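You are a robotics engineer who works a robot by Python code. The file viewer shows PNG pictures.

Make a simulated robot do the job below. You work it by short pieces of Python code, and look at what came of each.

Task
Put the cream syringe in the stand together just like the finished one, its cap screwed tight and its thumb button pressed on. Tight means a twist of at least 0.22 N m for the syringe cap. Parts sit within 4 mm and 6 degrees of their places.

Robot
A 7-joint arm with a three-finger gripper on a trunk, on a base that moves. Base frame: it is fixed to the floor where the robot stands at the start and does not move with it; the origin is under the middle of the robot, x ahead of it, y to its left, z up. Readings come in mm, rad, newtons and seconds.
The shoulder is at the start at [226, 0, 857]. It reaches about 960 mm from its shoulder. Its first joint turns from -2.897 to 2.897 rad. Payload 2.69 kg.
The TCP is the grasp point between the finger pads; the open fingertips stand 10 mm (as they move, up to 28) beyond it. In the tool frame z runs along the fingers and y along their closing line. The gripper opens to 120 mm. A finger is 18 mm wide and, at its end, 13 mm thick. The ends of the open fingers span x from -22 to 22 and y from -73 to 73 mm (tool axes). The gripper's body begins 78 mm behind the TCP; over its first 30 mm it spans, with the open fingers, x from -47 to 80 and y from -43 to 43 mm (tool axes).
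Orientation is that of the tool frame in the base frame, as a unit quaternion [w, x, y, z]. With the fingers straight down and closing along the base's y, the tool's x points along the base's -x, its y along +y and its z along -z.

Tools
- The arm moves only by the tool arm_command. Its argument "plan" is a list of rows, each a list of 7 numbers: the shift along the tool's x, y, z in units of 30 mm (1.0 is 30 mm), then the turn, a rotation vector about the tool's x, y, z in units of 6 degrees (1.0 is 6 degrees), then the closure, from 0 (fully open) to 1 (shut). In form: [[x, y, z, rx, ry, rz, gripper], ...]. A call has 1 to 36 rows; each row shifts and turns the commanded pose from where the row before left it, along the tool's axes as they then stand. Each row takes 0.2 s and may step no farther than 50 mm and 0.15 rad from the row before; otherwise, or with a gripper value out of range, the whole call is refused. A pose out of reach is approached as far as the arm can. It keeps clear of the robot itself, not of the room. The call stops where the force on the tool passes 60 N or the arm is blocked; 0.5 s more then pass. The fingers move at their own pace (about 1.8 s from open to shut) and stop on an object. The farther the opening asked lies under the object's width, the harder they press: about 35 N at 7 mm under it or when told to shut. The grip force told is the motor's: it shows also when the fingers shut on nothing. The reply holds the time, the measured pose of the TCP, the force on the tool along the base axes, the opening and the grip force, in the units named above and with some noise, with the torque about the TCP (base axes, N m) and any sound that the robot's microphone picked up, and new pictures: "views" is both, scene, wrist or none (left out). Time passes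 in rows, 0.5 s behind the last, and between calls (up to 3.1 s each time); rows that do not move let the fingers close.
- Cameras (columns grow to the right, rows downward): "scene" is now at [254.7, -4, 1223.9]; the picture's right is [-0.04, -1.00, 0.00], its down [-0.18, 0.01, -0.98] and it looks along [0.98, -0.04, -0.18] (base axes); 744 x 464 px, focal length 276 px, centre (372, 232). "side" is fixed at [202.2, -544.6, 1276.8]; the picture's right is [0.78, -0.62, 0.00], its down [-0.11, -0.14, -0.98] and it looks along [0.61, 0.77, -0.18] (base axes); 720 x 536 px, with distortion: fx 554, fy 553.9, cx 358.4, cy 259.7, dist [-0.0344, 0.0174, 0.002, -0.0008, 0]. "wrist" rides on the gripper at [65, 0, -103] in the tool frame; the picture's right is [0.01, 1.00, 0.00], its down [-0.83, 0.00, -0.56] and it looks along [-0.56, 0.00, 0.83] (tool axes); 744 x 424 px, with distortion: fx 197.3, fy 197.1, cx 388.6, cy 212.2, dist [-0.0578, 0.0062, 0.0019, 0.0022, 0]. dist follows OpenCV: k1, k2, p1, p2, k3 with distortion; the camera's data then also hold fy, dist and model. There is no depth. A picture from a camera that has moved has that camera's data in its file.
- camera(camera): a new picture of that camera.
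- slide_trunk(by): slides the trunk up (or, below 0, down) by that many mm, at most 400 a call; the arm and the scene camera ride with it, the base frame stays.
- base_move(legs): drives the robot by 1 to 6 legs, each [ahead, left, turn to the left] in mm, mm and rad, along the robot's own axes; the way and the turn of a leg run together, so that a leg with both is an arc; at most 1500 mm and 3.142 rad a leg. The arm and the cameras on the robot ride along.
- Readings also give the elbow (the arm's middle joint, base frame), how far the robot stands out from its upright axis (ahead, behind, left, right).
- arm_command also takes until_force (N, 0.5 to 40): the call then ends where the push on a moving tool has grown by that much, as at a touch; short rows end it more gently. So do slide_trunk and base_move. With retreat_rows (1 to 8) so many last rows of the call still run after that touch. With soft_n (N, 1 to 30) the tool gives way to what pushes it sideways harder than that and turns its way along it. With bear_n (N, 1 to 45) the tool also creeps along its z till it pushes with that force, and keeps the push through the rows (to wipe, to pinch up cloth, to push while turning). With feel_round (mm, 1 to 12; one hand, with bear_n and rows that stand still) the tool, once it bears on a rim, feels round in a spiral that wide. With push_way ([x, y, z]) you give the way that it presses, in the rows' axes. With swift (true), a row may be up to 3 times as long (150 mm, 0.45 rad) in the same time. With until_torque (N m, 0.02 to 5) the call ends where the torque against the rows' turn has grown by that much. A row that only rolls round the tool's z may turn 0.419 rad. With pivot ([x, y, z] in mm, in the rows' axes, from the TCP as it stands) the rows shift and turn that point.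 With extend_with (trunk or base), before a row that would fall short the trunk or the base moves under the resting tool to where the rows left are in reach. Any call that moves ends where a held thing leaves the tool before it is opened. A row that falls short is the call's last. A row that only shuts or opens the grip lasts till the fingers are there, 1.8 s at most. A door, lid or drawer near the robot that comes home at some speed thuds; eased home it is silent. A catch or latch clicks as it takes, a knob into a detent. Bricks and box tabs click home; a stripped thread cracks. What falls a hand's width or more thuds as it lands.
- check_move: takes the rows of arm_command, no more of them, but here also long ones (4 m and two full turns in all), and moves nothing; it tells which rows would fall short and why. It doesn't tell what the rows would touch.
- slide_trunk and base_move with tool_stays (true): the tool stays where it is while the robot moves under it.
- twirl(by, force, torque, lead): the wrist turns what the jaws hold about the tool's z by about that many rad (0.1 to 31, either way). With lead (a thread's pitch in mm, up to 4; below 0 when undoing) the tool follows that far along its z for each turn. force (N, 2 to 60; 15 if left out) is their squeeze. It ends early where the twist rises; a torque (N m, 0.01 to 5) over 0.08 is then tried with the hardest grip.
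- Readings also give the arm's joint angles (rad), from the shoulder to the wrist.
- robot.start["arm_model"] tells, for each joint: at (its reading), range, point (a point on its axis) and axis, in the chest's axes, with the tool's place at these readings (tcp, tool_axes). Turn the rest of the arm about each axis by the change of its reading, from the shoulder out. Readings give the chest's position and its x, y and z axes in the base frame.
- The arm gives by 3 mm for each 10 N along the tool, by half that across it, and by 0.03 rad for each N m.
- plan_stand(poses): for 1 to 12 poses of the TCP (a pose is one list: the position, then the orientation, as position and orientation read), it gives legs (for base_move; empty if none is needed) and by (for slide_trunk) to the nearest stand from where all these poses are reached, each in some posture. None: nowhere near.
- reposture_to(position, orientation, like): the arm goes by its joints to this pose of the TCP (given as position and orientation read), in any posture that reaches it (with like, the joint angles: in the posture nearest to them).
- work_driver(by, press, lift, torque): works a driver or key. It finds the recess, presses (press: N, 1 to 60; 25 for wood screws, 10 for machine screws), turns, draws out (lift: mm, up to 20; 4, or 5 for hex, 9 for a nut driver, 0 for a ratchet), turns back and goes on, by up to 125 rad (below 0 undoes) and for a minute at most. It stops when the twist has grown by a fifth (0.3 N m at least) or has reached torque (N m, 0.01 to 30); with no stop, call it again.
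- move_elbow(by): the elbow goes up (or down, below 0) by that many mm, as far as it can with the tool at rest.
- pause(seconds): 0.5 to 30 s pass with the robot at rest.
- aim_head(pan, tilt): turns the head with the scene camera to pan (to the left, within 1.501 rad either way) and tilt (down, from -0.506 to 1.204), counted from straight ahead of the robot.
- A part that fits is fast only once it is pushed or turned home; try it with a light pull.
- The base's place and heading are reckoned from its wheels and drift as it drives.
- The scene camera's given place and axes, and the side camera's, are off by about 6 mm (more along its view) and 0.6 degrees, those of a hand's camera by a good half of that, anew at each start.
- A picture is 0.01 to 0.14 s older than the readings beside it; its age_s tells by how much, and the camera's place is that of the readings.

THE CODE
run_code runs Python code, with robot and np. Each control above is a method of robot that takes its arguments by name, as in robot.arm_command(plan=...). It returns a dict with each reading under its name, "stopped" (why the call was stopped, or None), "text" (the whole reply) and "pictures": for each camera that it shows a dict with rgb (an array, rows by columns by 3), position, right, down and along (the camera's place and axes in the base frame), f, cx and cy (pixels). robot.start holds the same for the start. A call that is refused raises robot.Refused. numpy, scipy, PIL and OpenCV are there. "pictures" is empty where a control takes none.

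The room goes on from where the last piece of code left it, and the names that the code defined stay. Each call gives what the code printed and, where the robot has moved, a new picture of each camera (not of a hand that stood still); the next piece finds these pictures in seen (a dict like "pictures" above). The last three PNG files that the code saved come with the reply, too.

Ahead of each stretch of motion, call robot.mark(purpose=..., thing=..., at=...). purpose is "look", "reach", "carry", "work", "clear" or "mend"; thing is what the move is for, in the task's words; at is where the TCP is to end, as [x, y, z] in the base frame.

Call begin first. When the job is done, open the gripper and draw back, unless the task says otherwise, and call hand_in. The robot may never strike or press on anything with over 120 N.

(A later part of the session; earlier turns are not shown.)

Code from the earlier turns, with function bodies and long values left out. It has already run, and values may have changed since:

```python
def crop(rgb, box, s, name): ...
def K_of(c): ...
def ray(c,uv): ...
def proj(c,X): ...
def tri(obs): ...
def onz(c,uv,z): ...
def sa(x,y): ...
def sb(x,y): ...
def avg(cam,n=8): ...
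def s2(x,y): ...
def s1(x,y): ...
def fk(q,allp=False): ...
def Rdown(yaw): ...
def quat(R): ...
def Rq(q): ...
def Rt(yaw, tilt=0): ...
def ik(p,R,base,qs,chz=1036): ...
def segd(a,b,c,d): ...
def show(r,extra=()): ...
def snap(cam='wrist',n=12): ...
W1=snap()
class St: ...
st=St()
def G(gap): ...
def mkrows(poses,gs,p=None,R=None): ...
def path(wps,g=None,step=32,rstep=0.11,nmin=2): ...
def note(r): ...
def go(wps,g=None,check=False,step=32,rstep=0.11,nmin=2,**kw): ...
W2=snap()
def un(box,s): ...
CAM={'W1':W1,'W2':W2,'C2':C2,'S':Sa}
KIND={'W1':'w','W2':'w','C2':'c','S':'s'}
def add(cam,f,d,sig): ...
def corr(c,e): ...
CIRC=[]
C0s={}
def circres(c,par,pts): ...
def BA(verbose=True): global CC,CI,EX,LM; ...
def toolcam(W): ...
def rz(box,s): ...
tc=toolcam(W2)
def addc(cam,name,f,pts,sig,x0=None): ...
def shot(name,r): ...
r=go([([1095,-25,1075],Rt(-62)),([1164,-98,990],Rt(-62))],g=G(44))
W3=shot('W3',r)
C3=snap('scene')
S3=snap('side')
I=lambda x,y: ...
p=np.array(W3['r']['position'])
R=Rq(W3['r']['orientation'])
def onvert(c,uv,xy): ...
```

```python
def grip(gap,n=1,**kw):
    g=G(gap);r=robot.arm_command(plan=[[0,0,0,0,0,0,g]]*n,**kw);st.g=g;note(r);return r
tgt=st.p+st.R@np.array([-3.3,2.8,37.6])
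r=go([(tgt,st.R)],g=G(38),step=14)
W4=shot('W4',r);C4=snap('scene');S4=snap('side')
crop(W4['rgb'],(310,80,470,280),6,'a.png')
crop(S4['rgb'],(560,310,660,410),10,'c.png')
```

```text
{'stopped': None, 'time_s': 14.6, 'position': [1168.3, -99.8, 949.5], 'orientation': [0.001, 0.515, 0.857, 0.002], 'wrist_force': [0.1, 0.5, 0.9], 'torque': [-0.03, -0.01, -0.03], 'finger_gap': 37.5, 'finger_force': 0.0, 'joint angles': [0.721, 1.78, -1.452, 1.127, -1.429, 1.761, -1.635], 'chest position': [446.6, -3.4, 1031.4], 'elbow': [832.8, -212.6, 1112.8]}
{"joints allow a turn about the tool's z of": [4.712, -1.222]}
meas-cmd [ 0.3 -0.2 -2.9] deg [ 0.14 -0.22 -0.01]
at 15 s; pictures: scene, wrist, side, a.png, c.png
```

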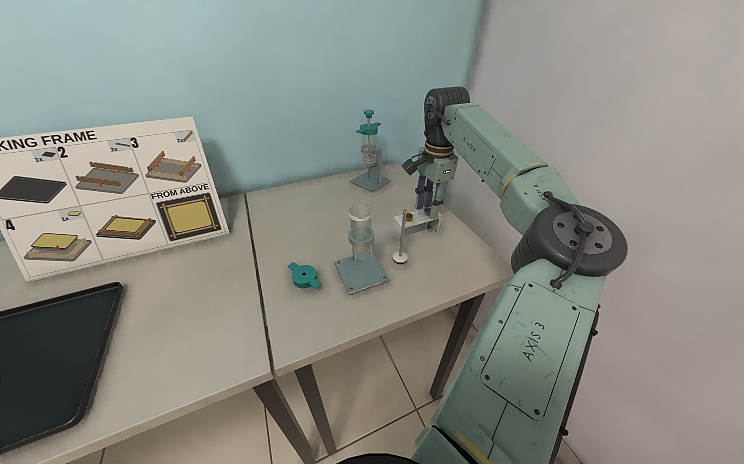

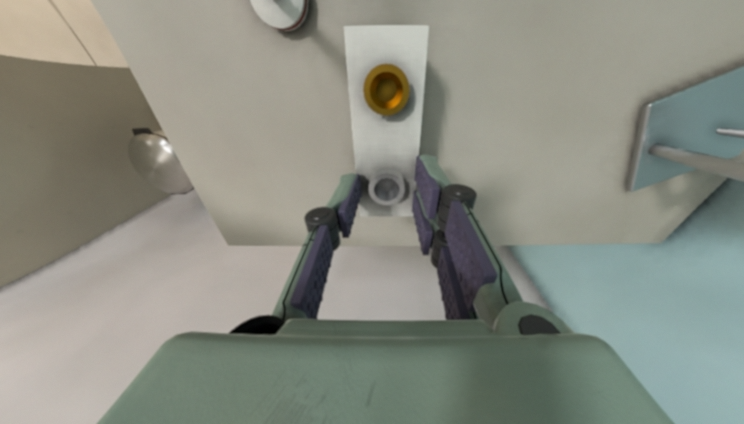

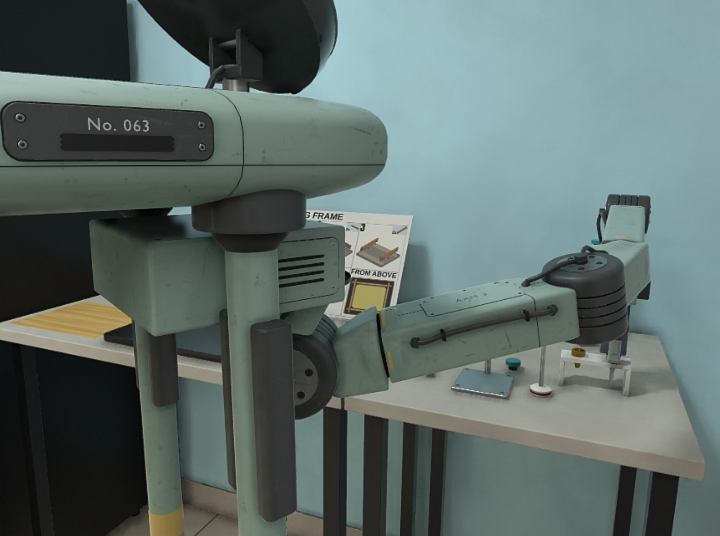

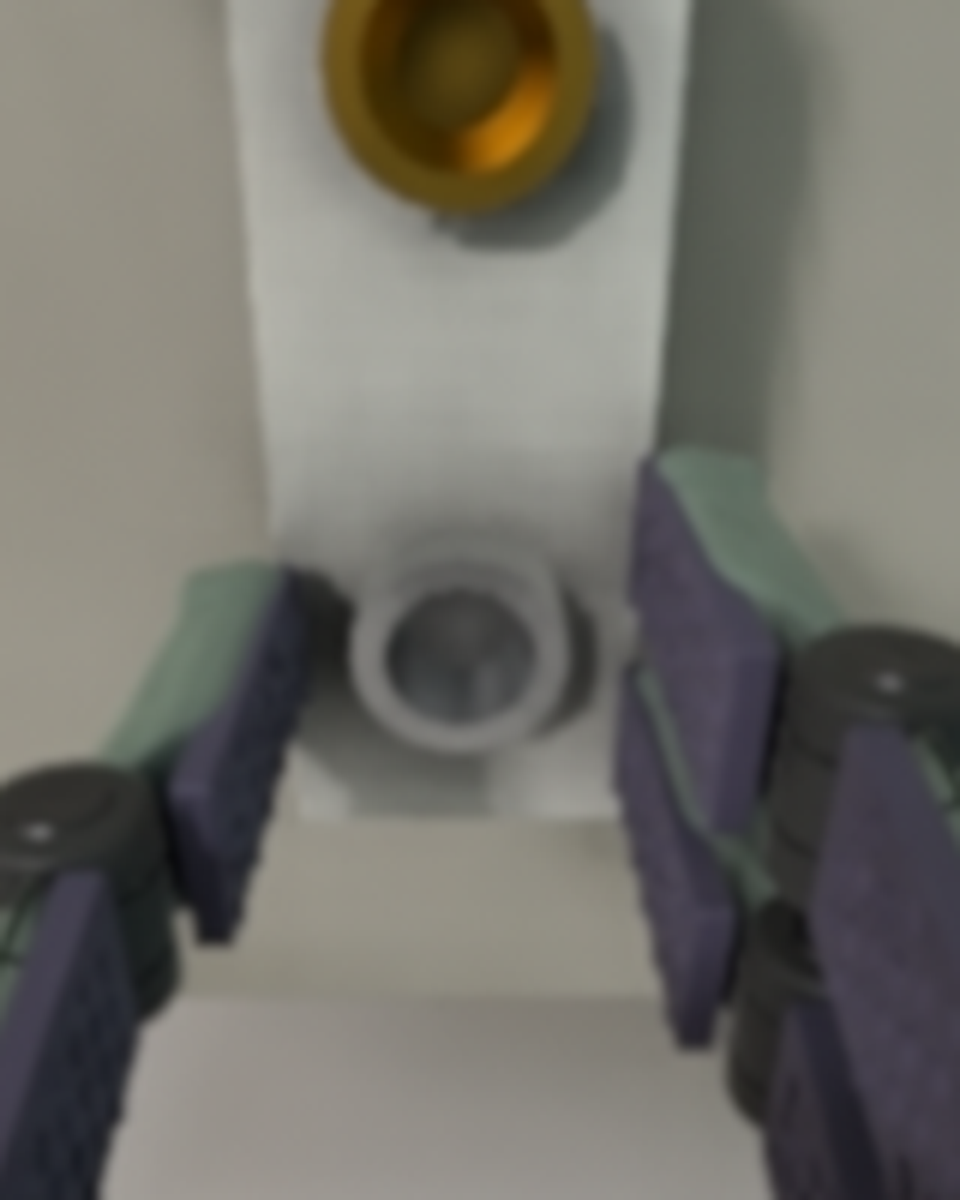

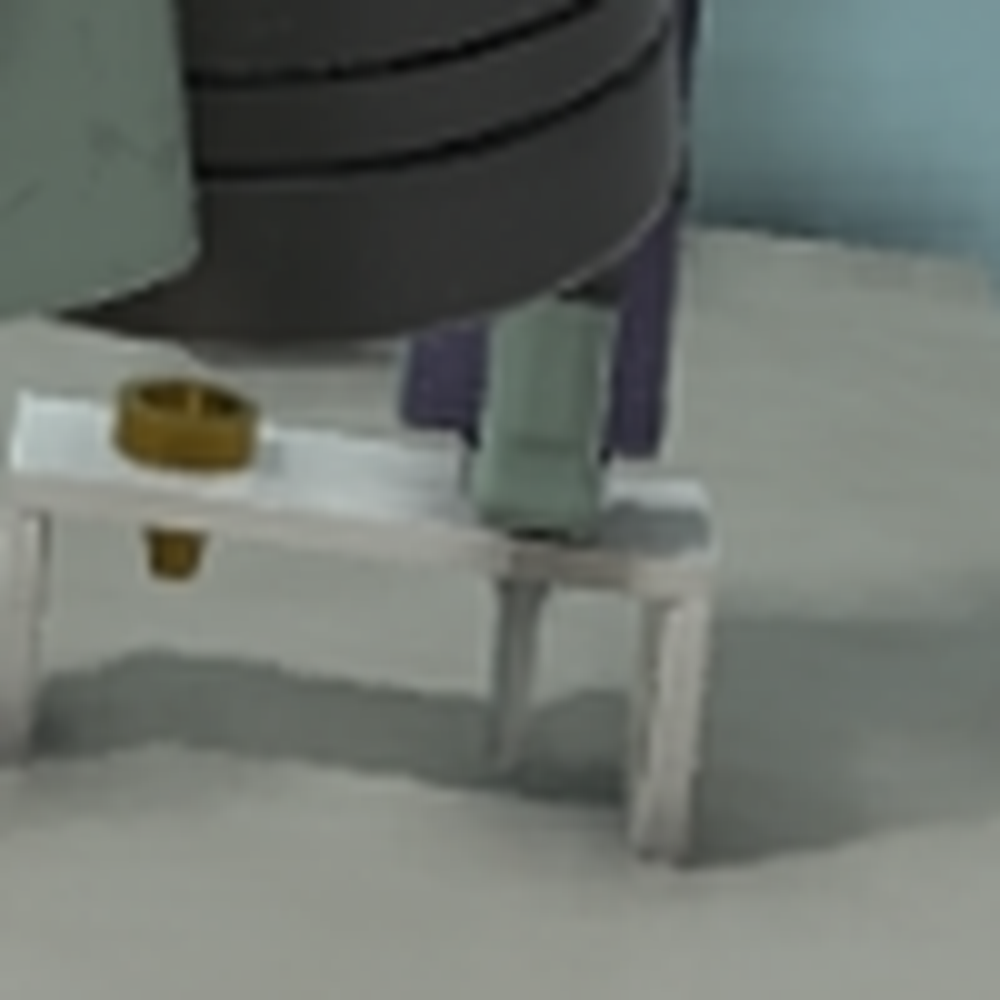

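```python
add('W4',un((310,80),6),{'gold':(459,62),'silver':(461,657),'r2':(302,815)},0.4)
add('W4',I,{'r4':(429,25),'r1':(343.5,26),'FR':(227.5,245)},0.8)
r=go([(st.p+[0,0,-1.0],st.R)],g=G(17),nmin=4)
W5=snap();S5=snap('side')
crop(W5['rgb'],(310,80,470,280),6,'a.png')
crop(S5['rgb'],(560,310,660,410),10,'c.png')
BA()
```

```text
{'stopped': None, 'time_s': 16.7, 'position': [1168.2, -99.9, 949.6], 'orientation': [0.001, 0.515, 0.857, 0.002], 'wrist_force': [0.4, 0.0, 3.1], 'torque': [-0.01, 0.01, 0.0], 'finger_gap': 24.4, 'finger_force': 34.7, 'joint angles': [0.721, 1.78, -1.452, 1.127, -1.429, 1.761, -1.635], 'chest position': [446.6, -3.4, 1031.4], 'elbow': [832.8, -212.6, 1112.8]}
{"joints allow a turn about the tool's z of": [4.712, -1.222]}
meas-cmd [ 0.2 -0.3 -1.8] deg [ 0.14 -0.22 -0.01]
W1 rms 0.43 [('FL', array([ 0.2, -1. ]))]
W2 rms 0.31 []
  circ W2 mouth 0.33
C2 rms 0.38 [('p2', array([ 0.4, -1. ])), ('FR', array([-0.5, -0.9])), ('FL', array([ 0.8, -1.1]))]
  circ C2 mouth 0.2
  circ C2 ring 0.19
S rms 0.28 []
  circ S mouth 0.33
  circ S ring 0.29
W3 rms 0.57 [('piston', array([-0.2, -2.4]))]
W4 rms 0.13 []
w [ 0.73  0.02  0.23 -0.27  0.17 -0.24] [2.07 1.97 2.74 0.16 0.17 0.22]
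c [ 1.54 -2.19  2.29 -0.01  0.65 -0.16] [2.7  3.17 2.8  0.26 0.24 0.21]
s [ 7.23  4.08 -2.43 -0.    0.04 -0.77] [5.08 6.11 3.98 0.32 0.3  0.23]
FA3 [1172.9  -67.   962.3] [2.1 2.  3.2]
FB3 [1192.7 -105.1  962.9] [2.1 2.1 3.2]
FL [764.3 185.5 857.4] [2.6 2.1 3.8]
FR [1030.2 -308.3  861.3] [2.  2.2 3.3]
button [1107.9   74.3  881.1] [2.7 2.  3.4]
cap [967.4 185.1 879.5] [2.1 1.8 3.3]
gold [1138.8  -45.4  930.3] [2.  1.9 3.2]
p1 [931.6  79.  867.9] [2.  1.7 3.2]
p2 [981.2  -7.  867.9] [3.  2.  3.3]
p4 [1020.6  127.   869.2] [2.2 1.9 3.3]
piston [1047.5  -30.2  874.9] [2.  1.8 3.2]
r1 [1105.4  -29.9  919.8] [1.9 1.8 3.2]
r2 [1162.1 -134.5  920.8] [2.  2.  3.2]
r3 [1201.3 -113.9  920.4] [2.1 2.1 3.3]
r4 [1144.    -8.7  919.4] [2.  1.9 3.2]
rod [1046.8  -29.  1010.1] [2.  1.9 3. ]
s1 [942.3  75.5 870.8] [2.  1.7 3.2]
s2 [981.2   5.7 870.2] [2.4 1.8 3.2]
s4 [1016.7  115.8  871.7] [2.2 1.8 3.3]
silver [1167.3  -98.1  930.6] [2.  2.  3.2]
wA [932.9 149.1 876.4] [2.1 1.8 3.2]
wB [946.8 140.9 876.7] [2.1 1.8 3.2]
wC [1002.9  220.7  877.7] [2.3 2.  3.4]
wD [989.4 229.6 877.3] [3.  2.5 3.6]
mouth [ 992.    57.6 1044.2   21.3] [1.9 1.8 2.9 0.2]
ring [994.3  57.5 983.3  26.9] [2.2 1.8 3.  0.3]
at 17 s; pictures: scene, wrist, side, a.png, c.png
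```

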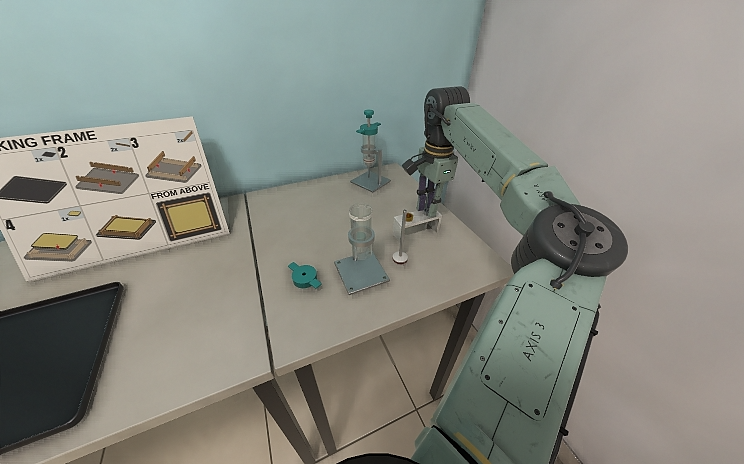

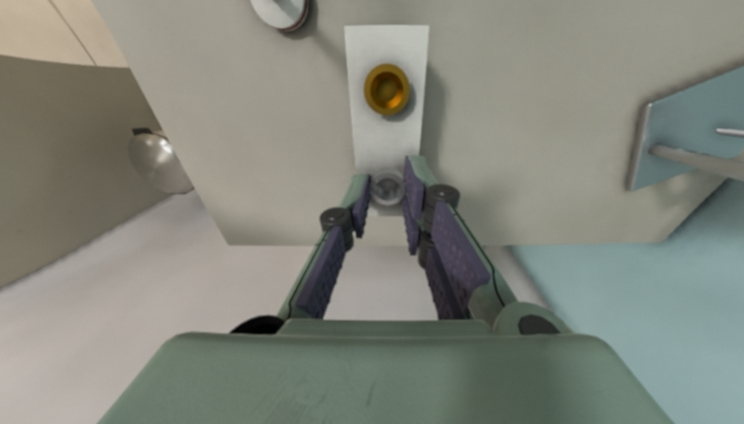

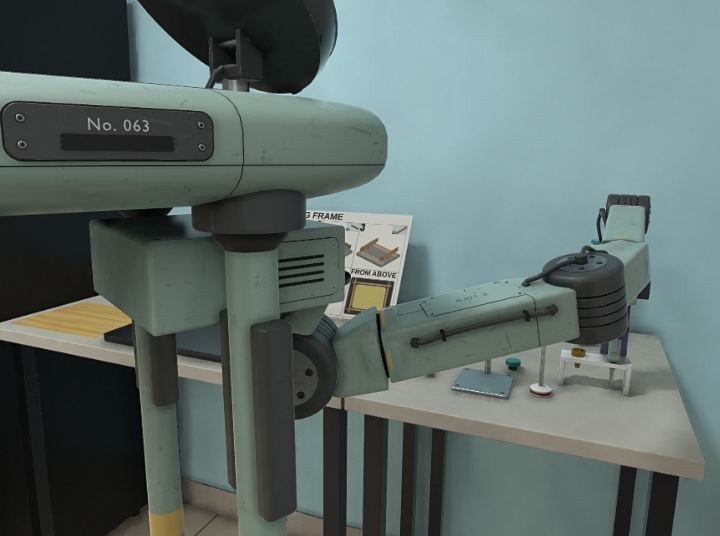

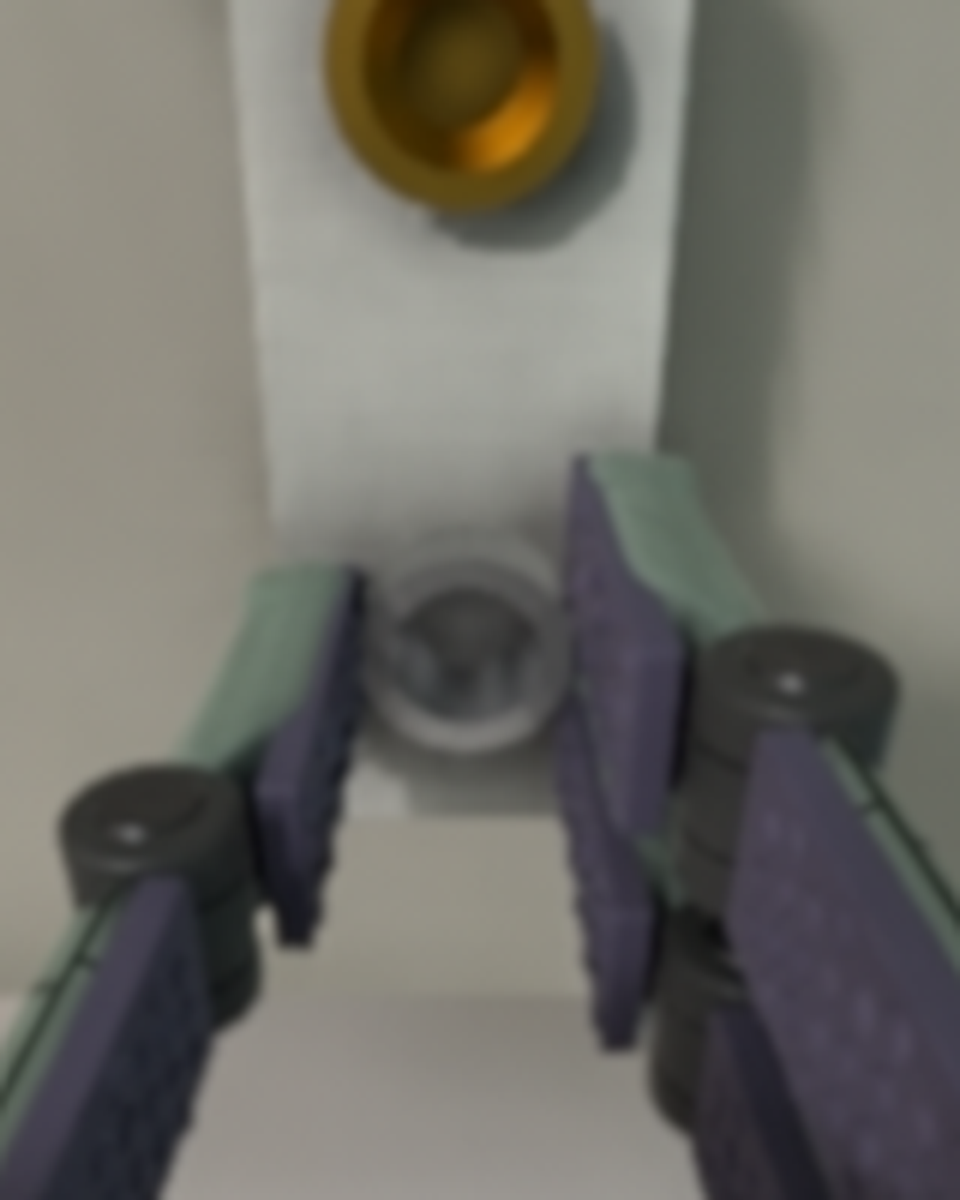

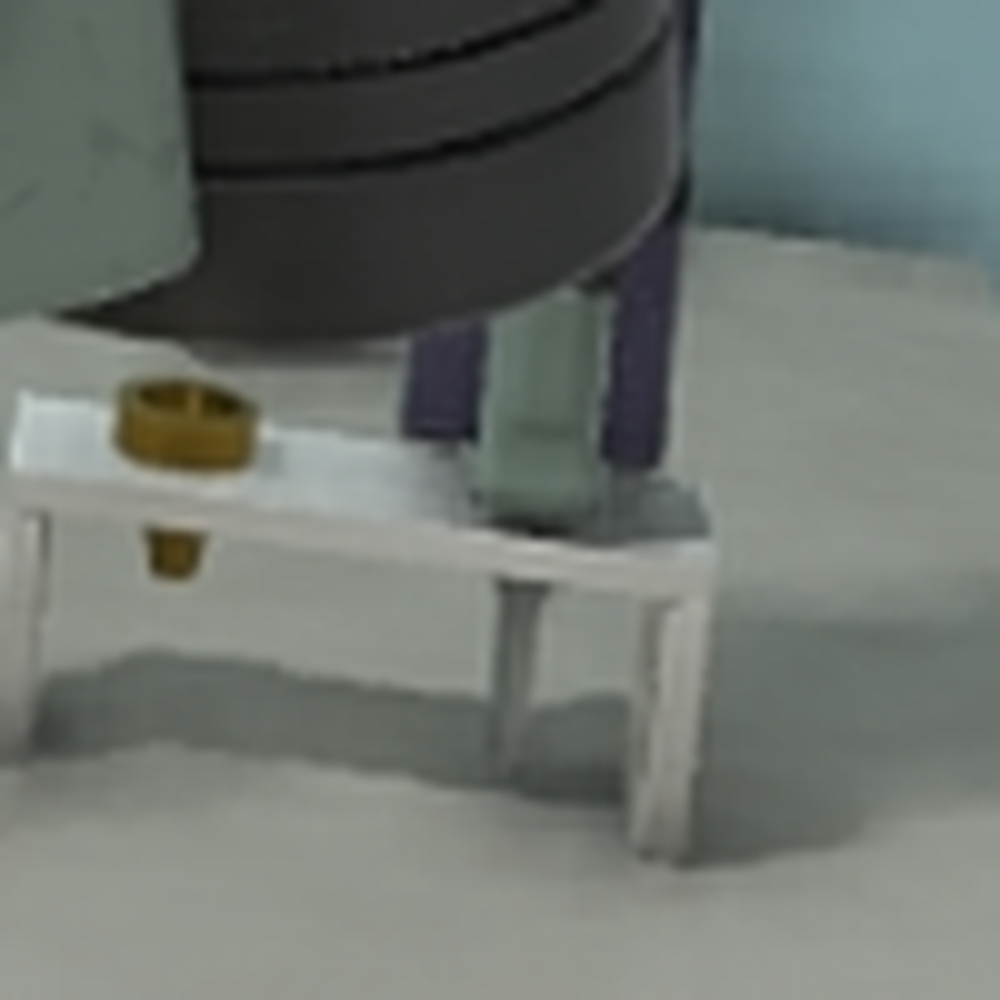

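```python
p=st.p.copy()
wp=[(p+[0,0,66],st.R),(np.array([1125,-60,1110]),st.R),(np.array([1040,15,1143]),st.R),(np.array([993,56,1141]),st.R)]
go(wp,check=True,step=26)
robot.mark(purpose='carry',thing='silver nozzle into the syringe barrel',at=[993,56,1073])
r=go(wp,step=26)
W6=shot('W6',r);C6=snap('scene')
crop(W6['rgb'],(310,20,470,240),6,'a.png')
crop(C6['rgb'],(320,140,400,270),9,'b.png')
```

```text
18 every row is in reach
{'stopped': None, 'time_s': 20.7, 'position': [992.4, 55.9, 1140.4], 'orientation': [-0.001, 0.515, 0.857, 0.0], 'wrist_force': [0.2, 0.2, -0.3], 'torque': [-0.03, 0.02, -0.03], 'finger_gap': 24.4, 'finger_force': 34.6, 'joint angles': [0.773, 2.08, -1.138, 1.539, -1.026, 1.963, -1.077], 'chest position': [446.6, -3.4, 1031.4], 'elbow': [786.8, -201.0, 1222.5]}
{"joints allow a turn about the tool's z of": [4.014, -1.92]}
meas-cmd [-0.6 -0.1 -0.6] deg [ 0.06  0.1  -0.01]
at 21 s; pictures: scene, wrist, side, a.png, b.png
```

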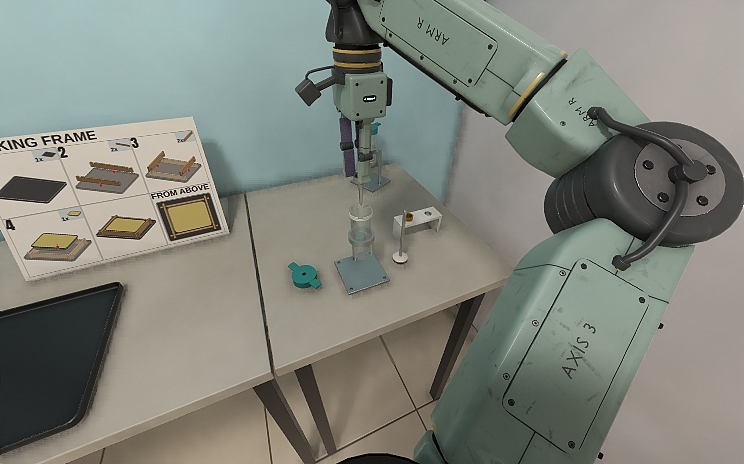

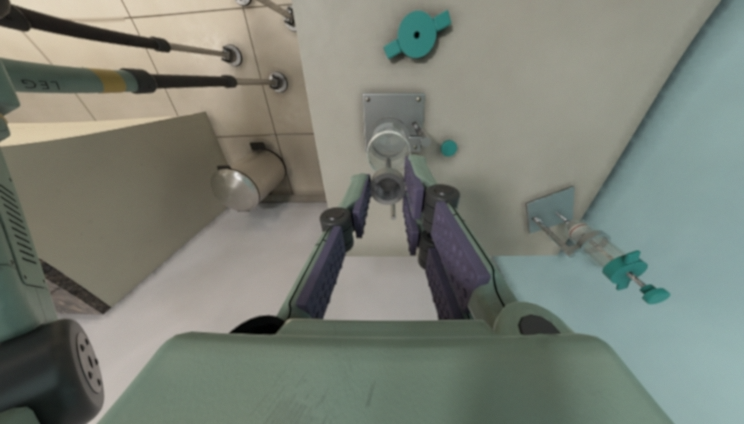

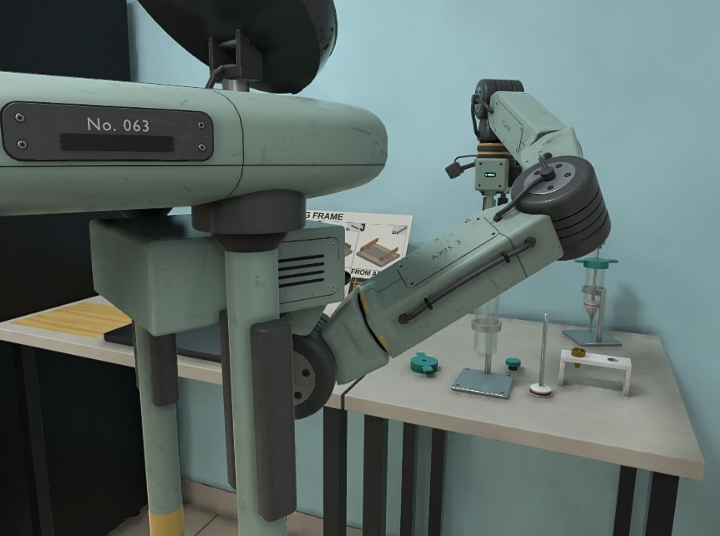

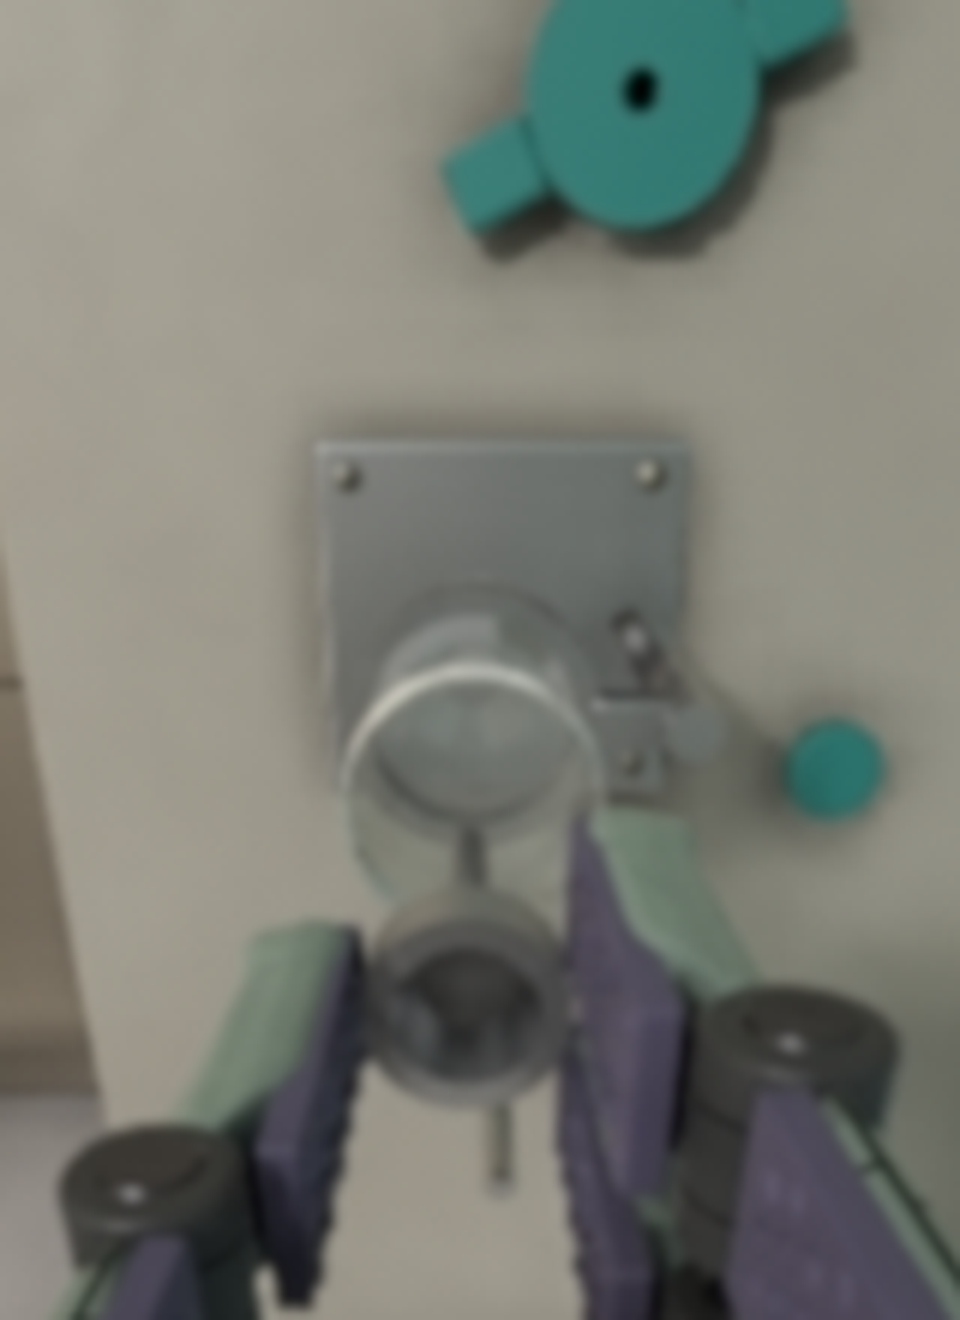

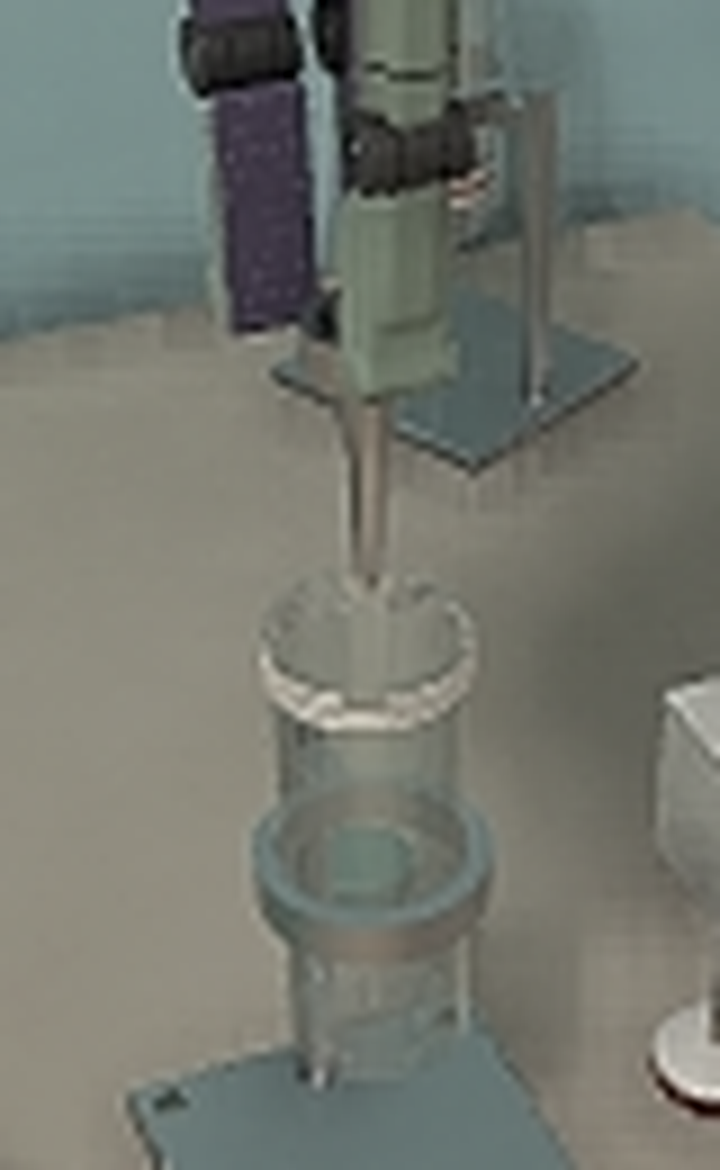

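```python
f6=un((310,20),6)
add('W6',f6,{'cap':(640,89),'s1':(346,476),'s4':(650,475),'p1':(316,442),'p4':(689,441),'button':(835,769),'rod':(501,1183),'wA':(441,165),'wB':(473,237),'s3':(629,765)},0.4)
addc('W6','mouth',f6,[(472,685),(350,800),(596,790),(385,890),(385,722),(560,722)],0.7)
r=go([(np.array([993.2,56.3,1074.5]),st.R)],step=16)
W7=shot('W7',r);C7=snap('scene')
crop(W7['rgb'],(310,20,470,240),6,'a.png')
crop(C7['rgb'],(320,140,400,270),9,'b.png')
```

```text
{'stopped': None, 'time_s': 22.4, 'position': [993.4, 55.3, 1073.2], 'orientation': [-0.001, 0.515, 0.857, 0.0], 'wrist_force': [0.1, -0.4, 0.3], 'torque': [0.0, 0.0, 0.04], 'finger_gap': 24.4, 'finger_force': 34.3, 'joint angles': [0.81, 1.99, -1.19, 1.693, -1.086, 1.862, -1.031], 'chest position': [446.7, -3.4, 1031.4], 'elbow': [794.6, -217.0, 1187.8]}
{"joints allow a turn about the tool's z of": [4.014, -1.92]}
meas-cmd [ 0.2 -1.  -1.3] deg [ 0.06  0.1  -0.01]
at 22 s; pictures: scene, wrist, side, a.png, b.png
```

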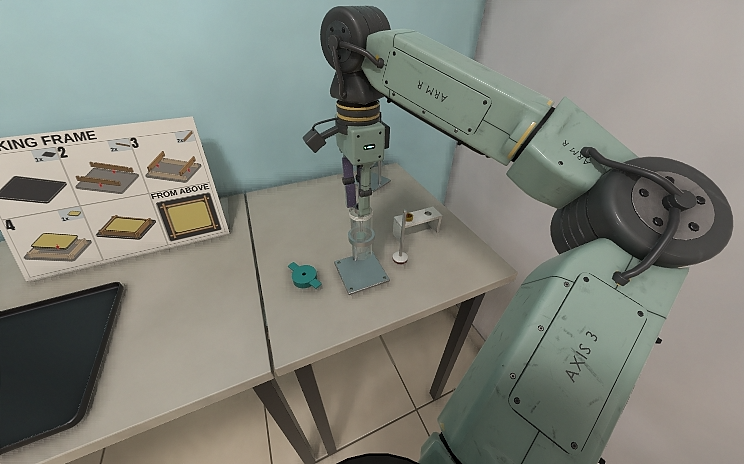

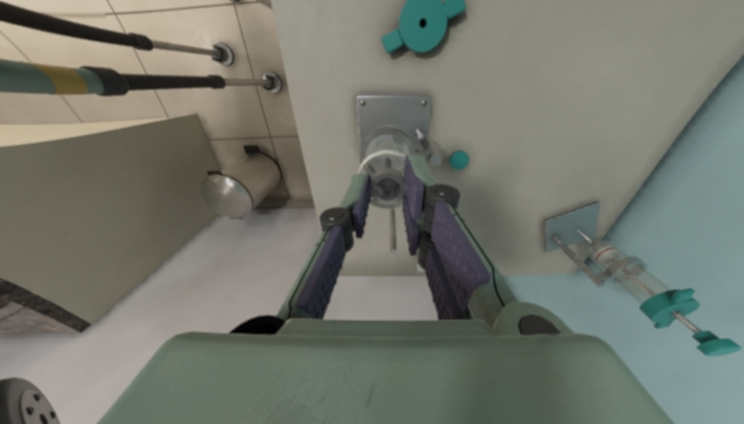

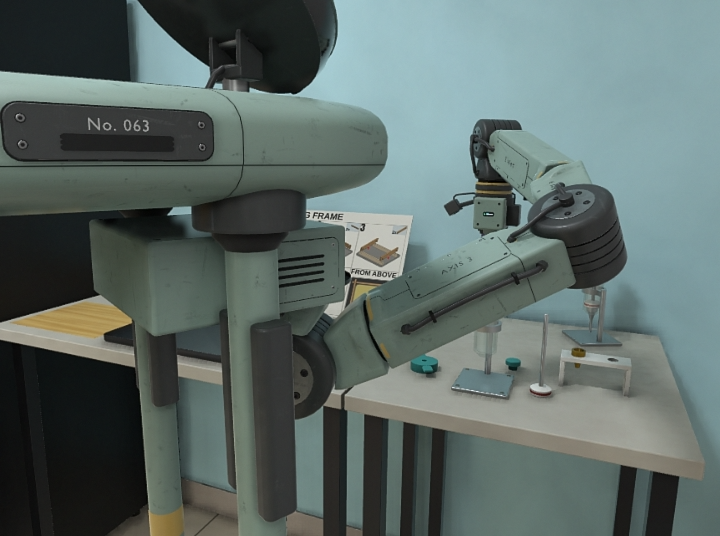

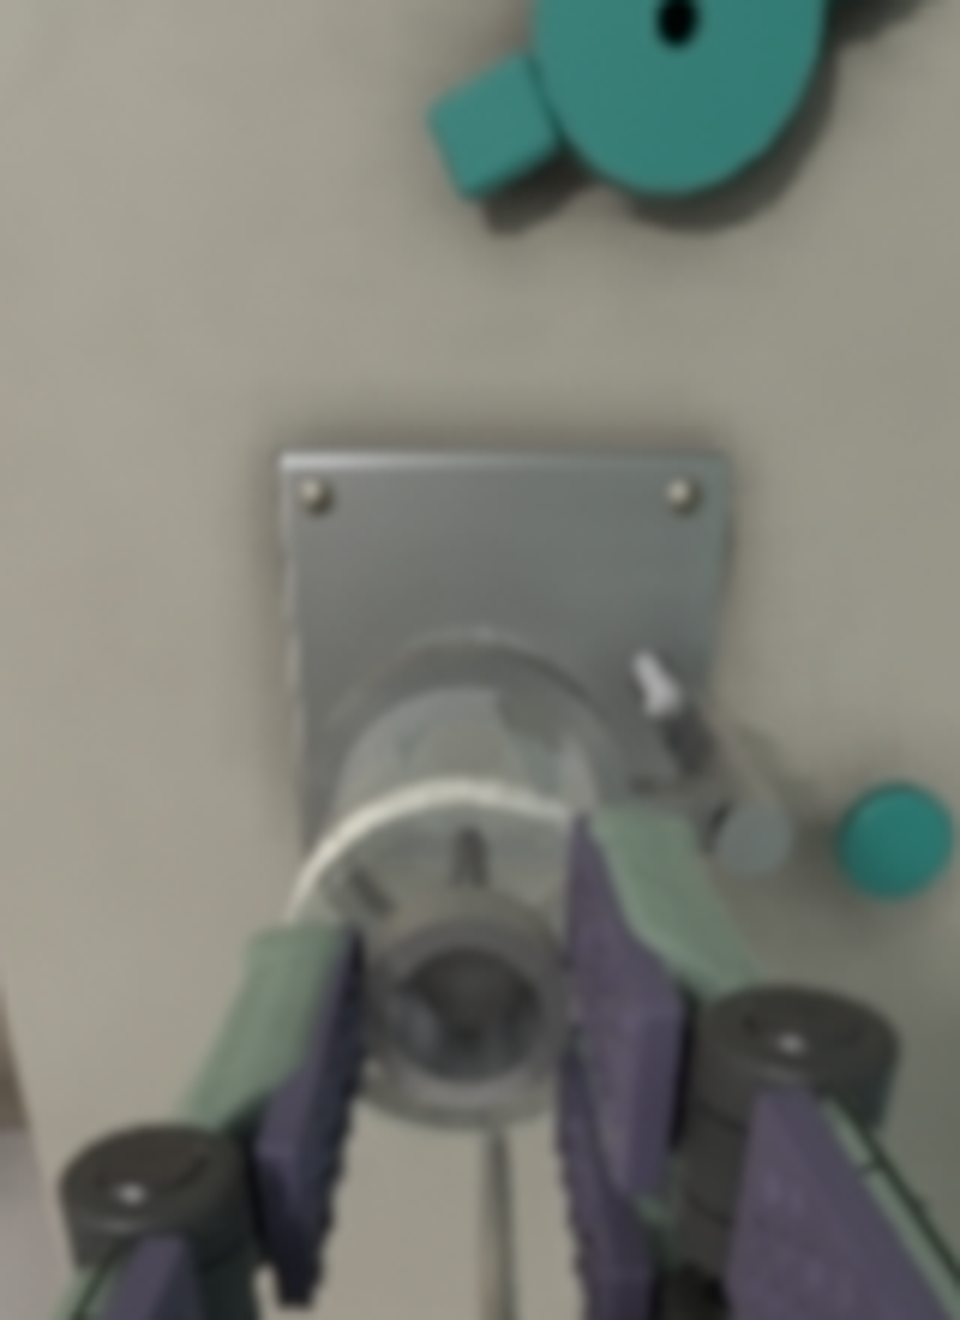

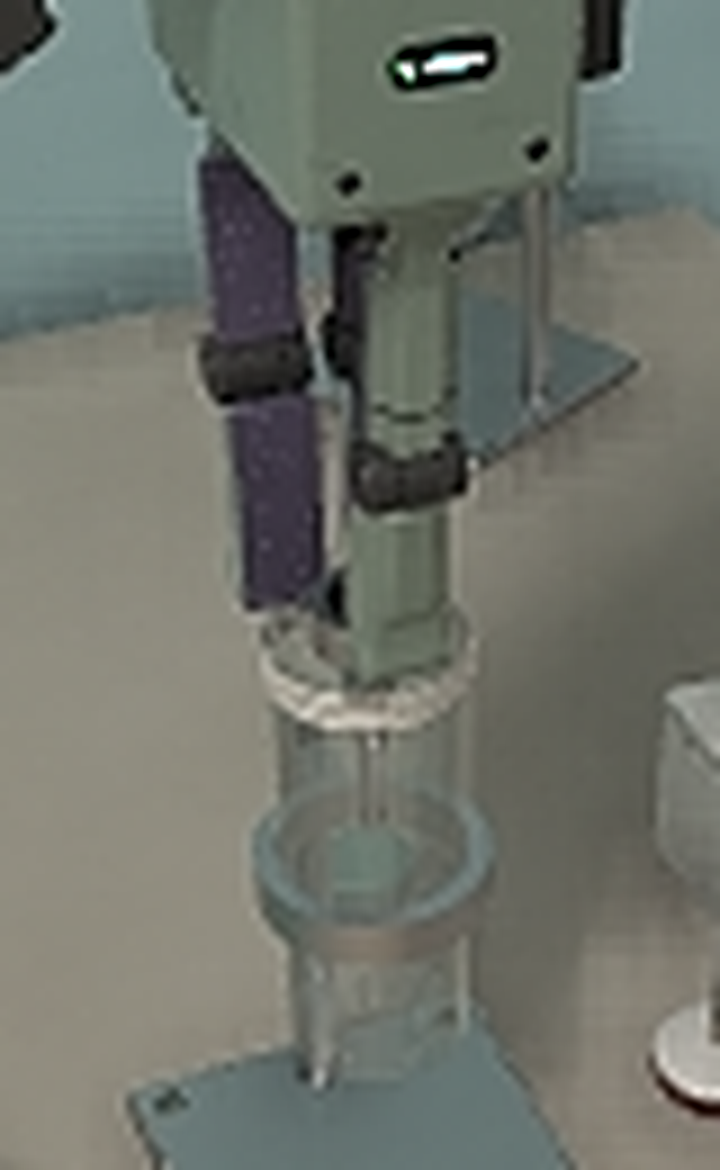

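```python
robot.mark(purpose='clear',thing='silver nozzle in the barrel',at=[993,56,1073])
r=grip(40)
print(r['text'][-300:])
W8=shot('W8',r);C8=snap('scene');S8=snap('side')
crop(W8['rgb'],(340,120,440,220),10,'a.png')
crop(C8['rgb'],(320,190,400,300),9,'b.png')
crop(S8['rgb'],(440,290,640,410),6,'c.png')
```

```text
{'stopped': None, 'time_s': 23.1, 'position': [993.3, 55.3, 1073.2], 'orientation': [-0.001, 0.515, 0.857, 0.0], 'wrist_force': [0.3, 0.7, -0.4], 'torque': [-0.01, 0.01, -0.01], 'finger_gap': 40.0, 'finger_force': 0.0, 'joint angles': [0.81, 1.99, -1.19, 1.693, -1.086, 1.862, -1.031], 'chest position': [446.6, -3.4, 1031.4], 'elbow': [794.6, -217.0, 1187.8]}
{'mean force': [0.0, 0.04, -0.16], "joints allow a turn about the tool's z of": [4.014, -1.92]}
meas-cmd [ 0.1 -1.  -1.3] deg [ 0.06  0.1  -0.01]
ut the tool's z of: [4.014, -1.92]
trunk travel left (down, up): [-609.0, 5.0]
robot x, y, heading: [321.7, -0.6, -0.008]
stands out: [723.0, 306.0, 306.0, 306.0]
chest position: [446.6, -3.4, 1031.4]
chest axes: [[1.0, -0.0099, 0.0], [0.0099, 1.0, 0.0], [0.0, 0.0, 1.0]]
head pan, tilt: [0.101, 0.7]
at 23 s; pictures: scene, wrist, side, a.png, b.png, c.png
```

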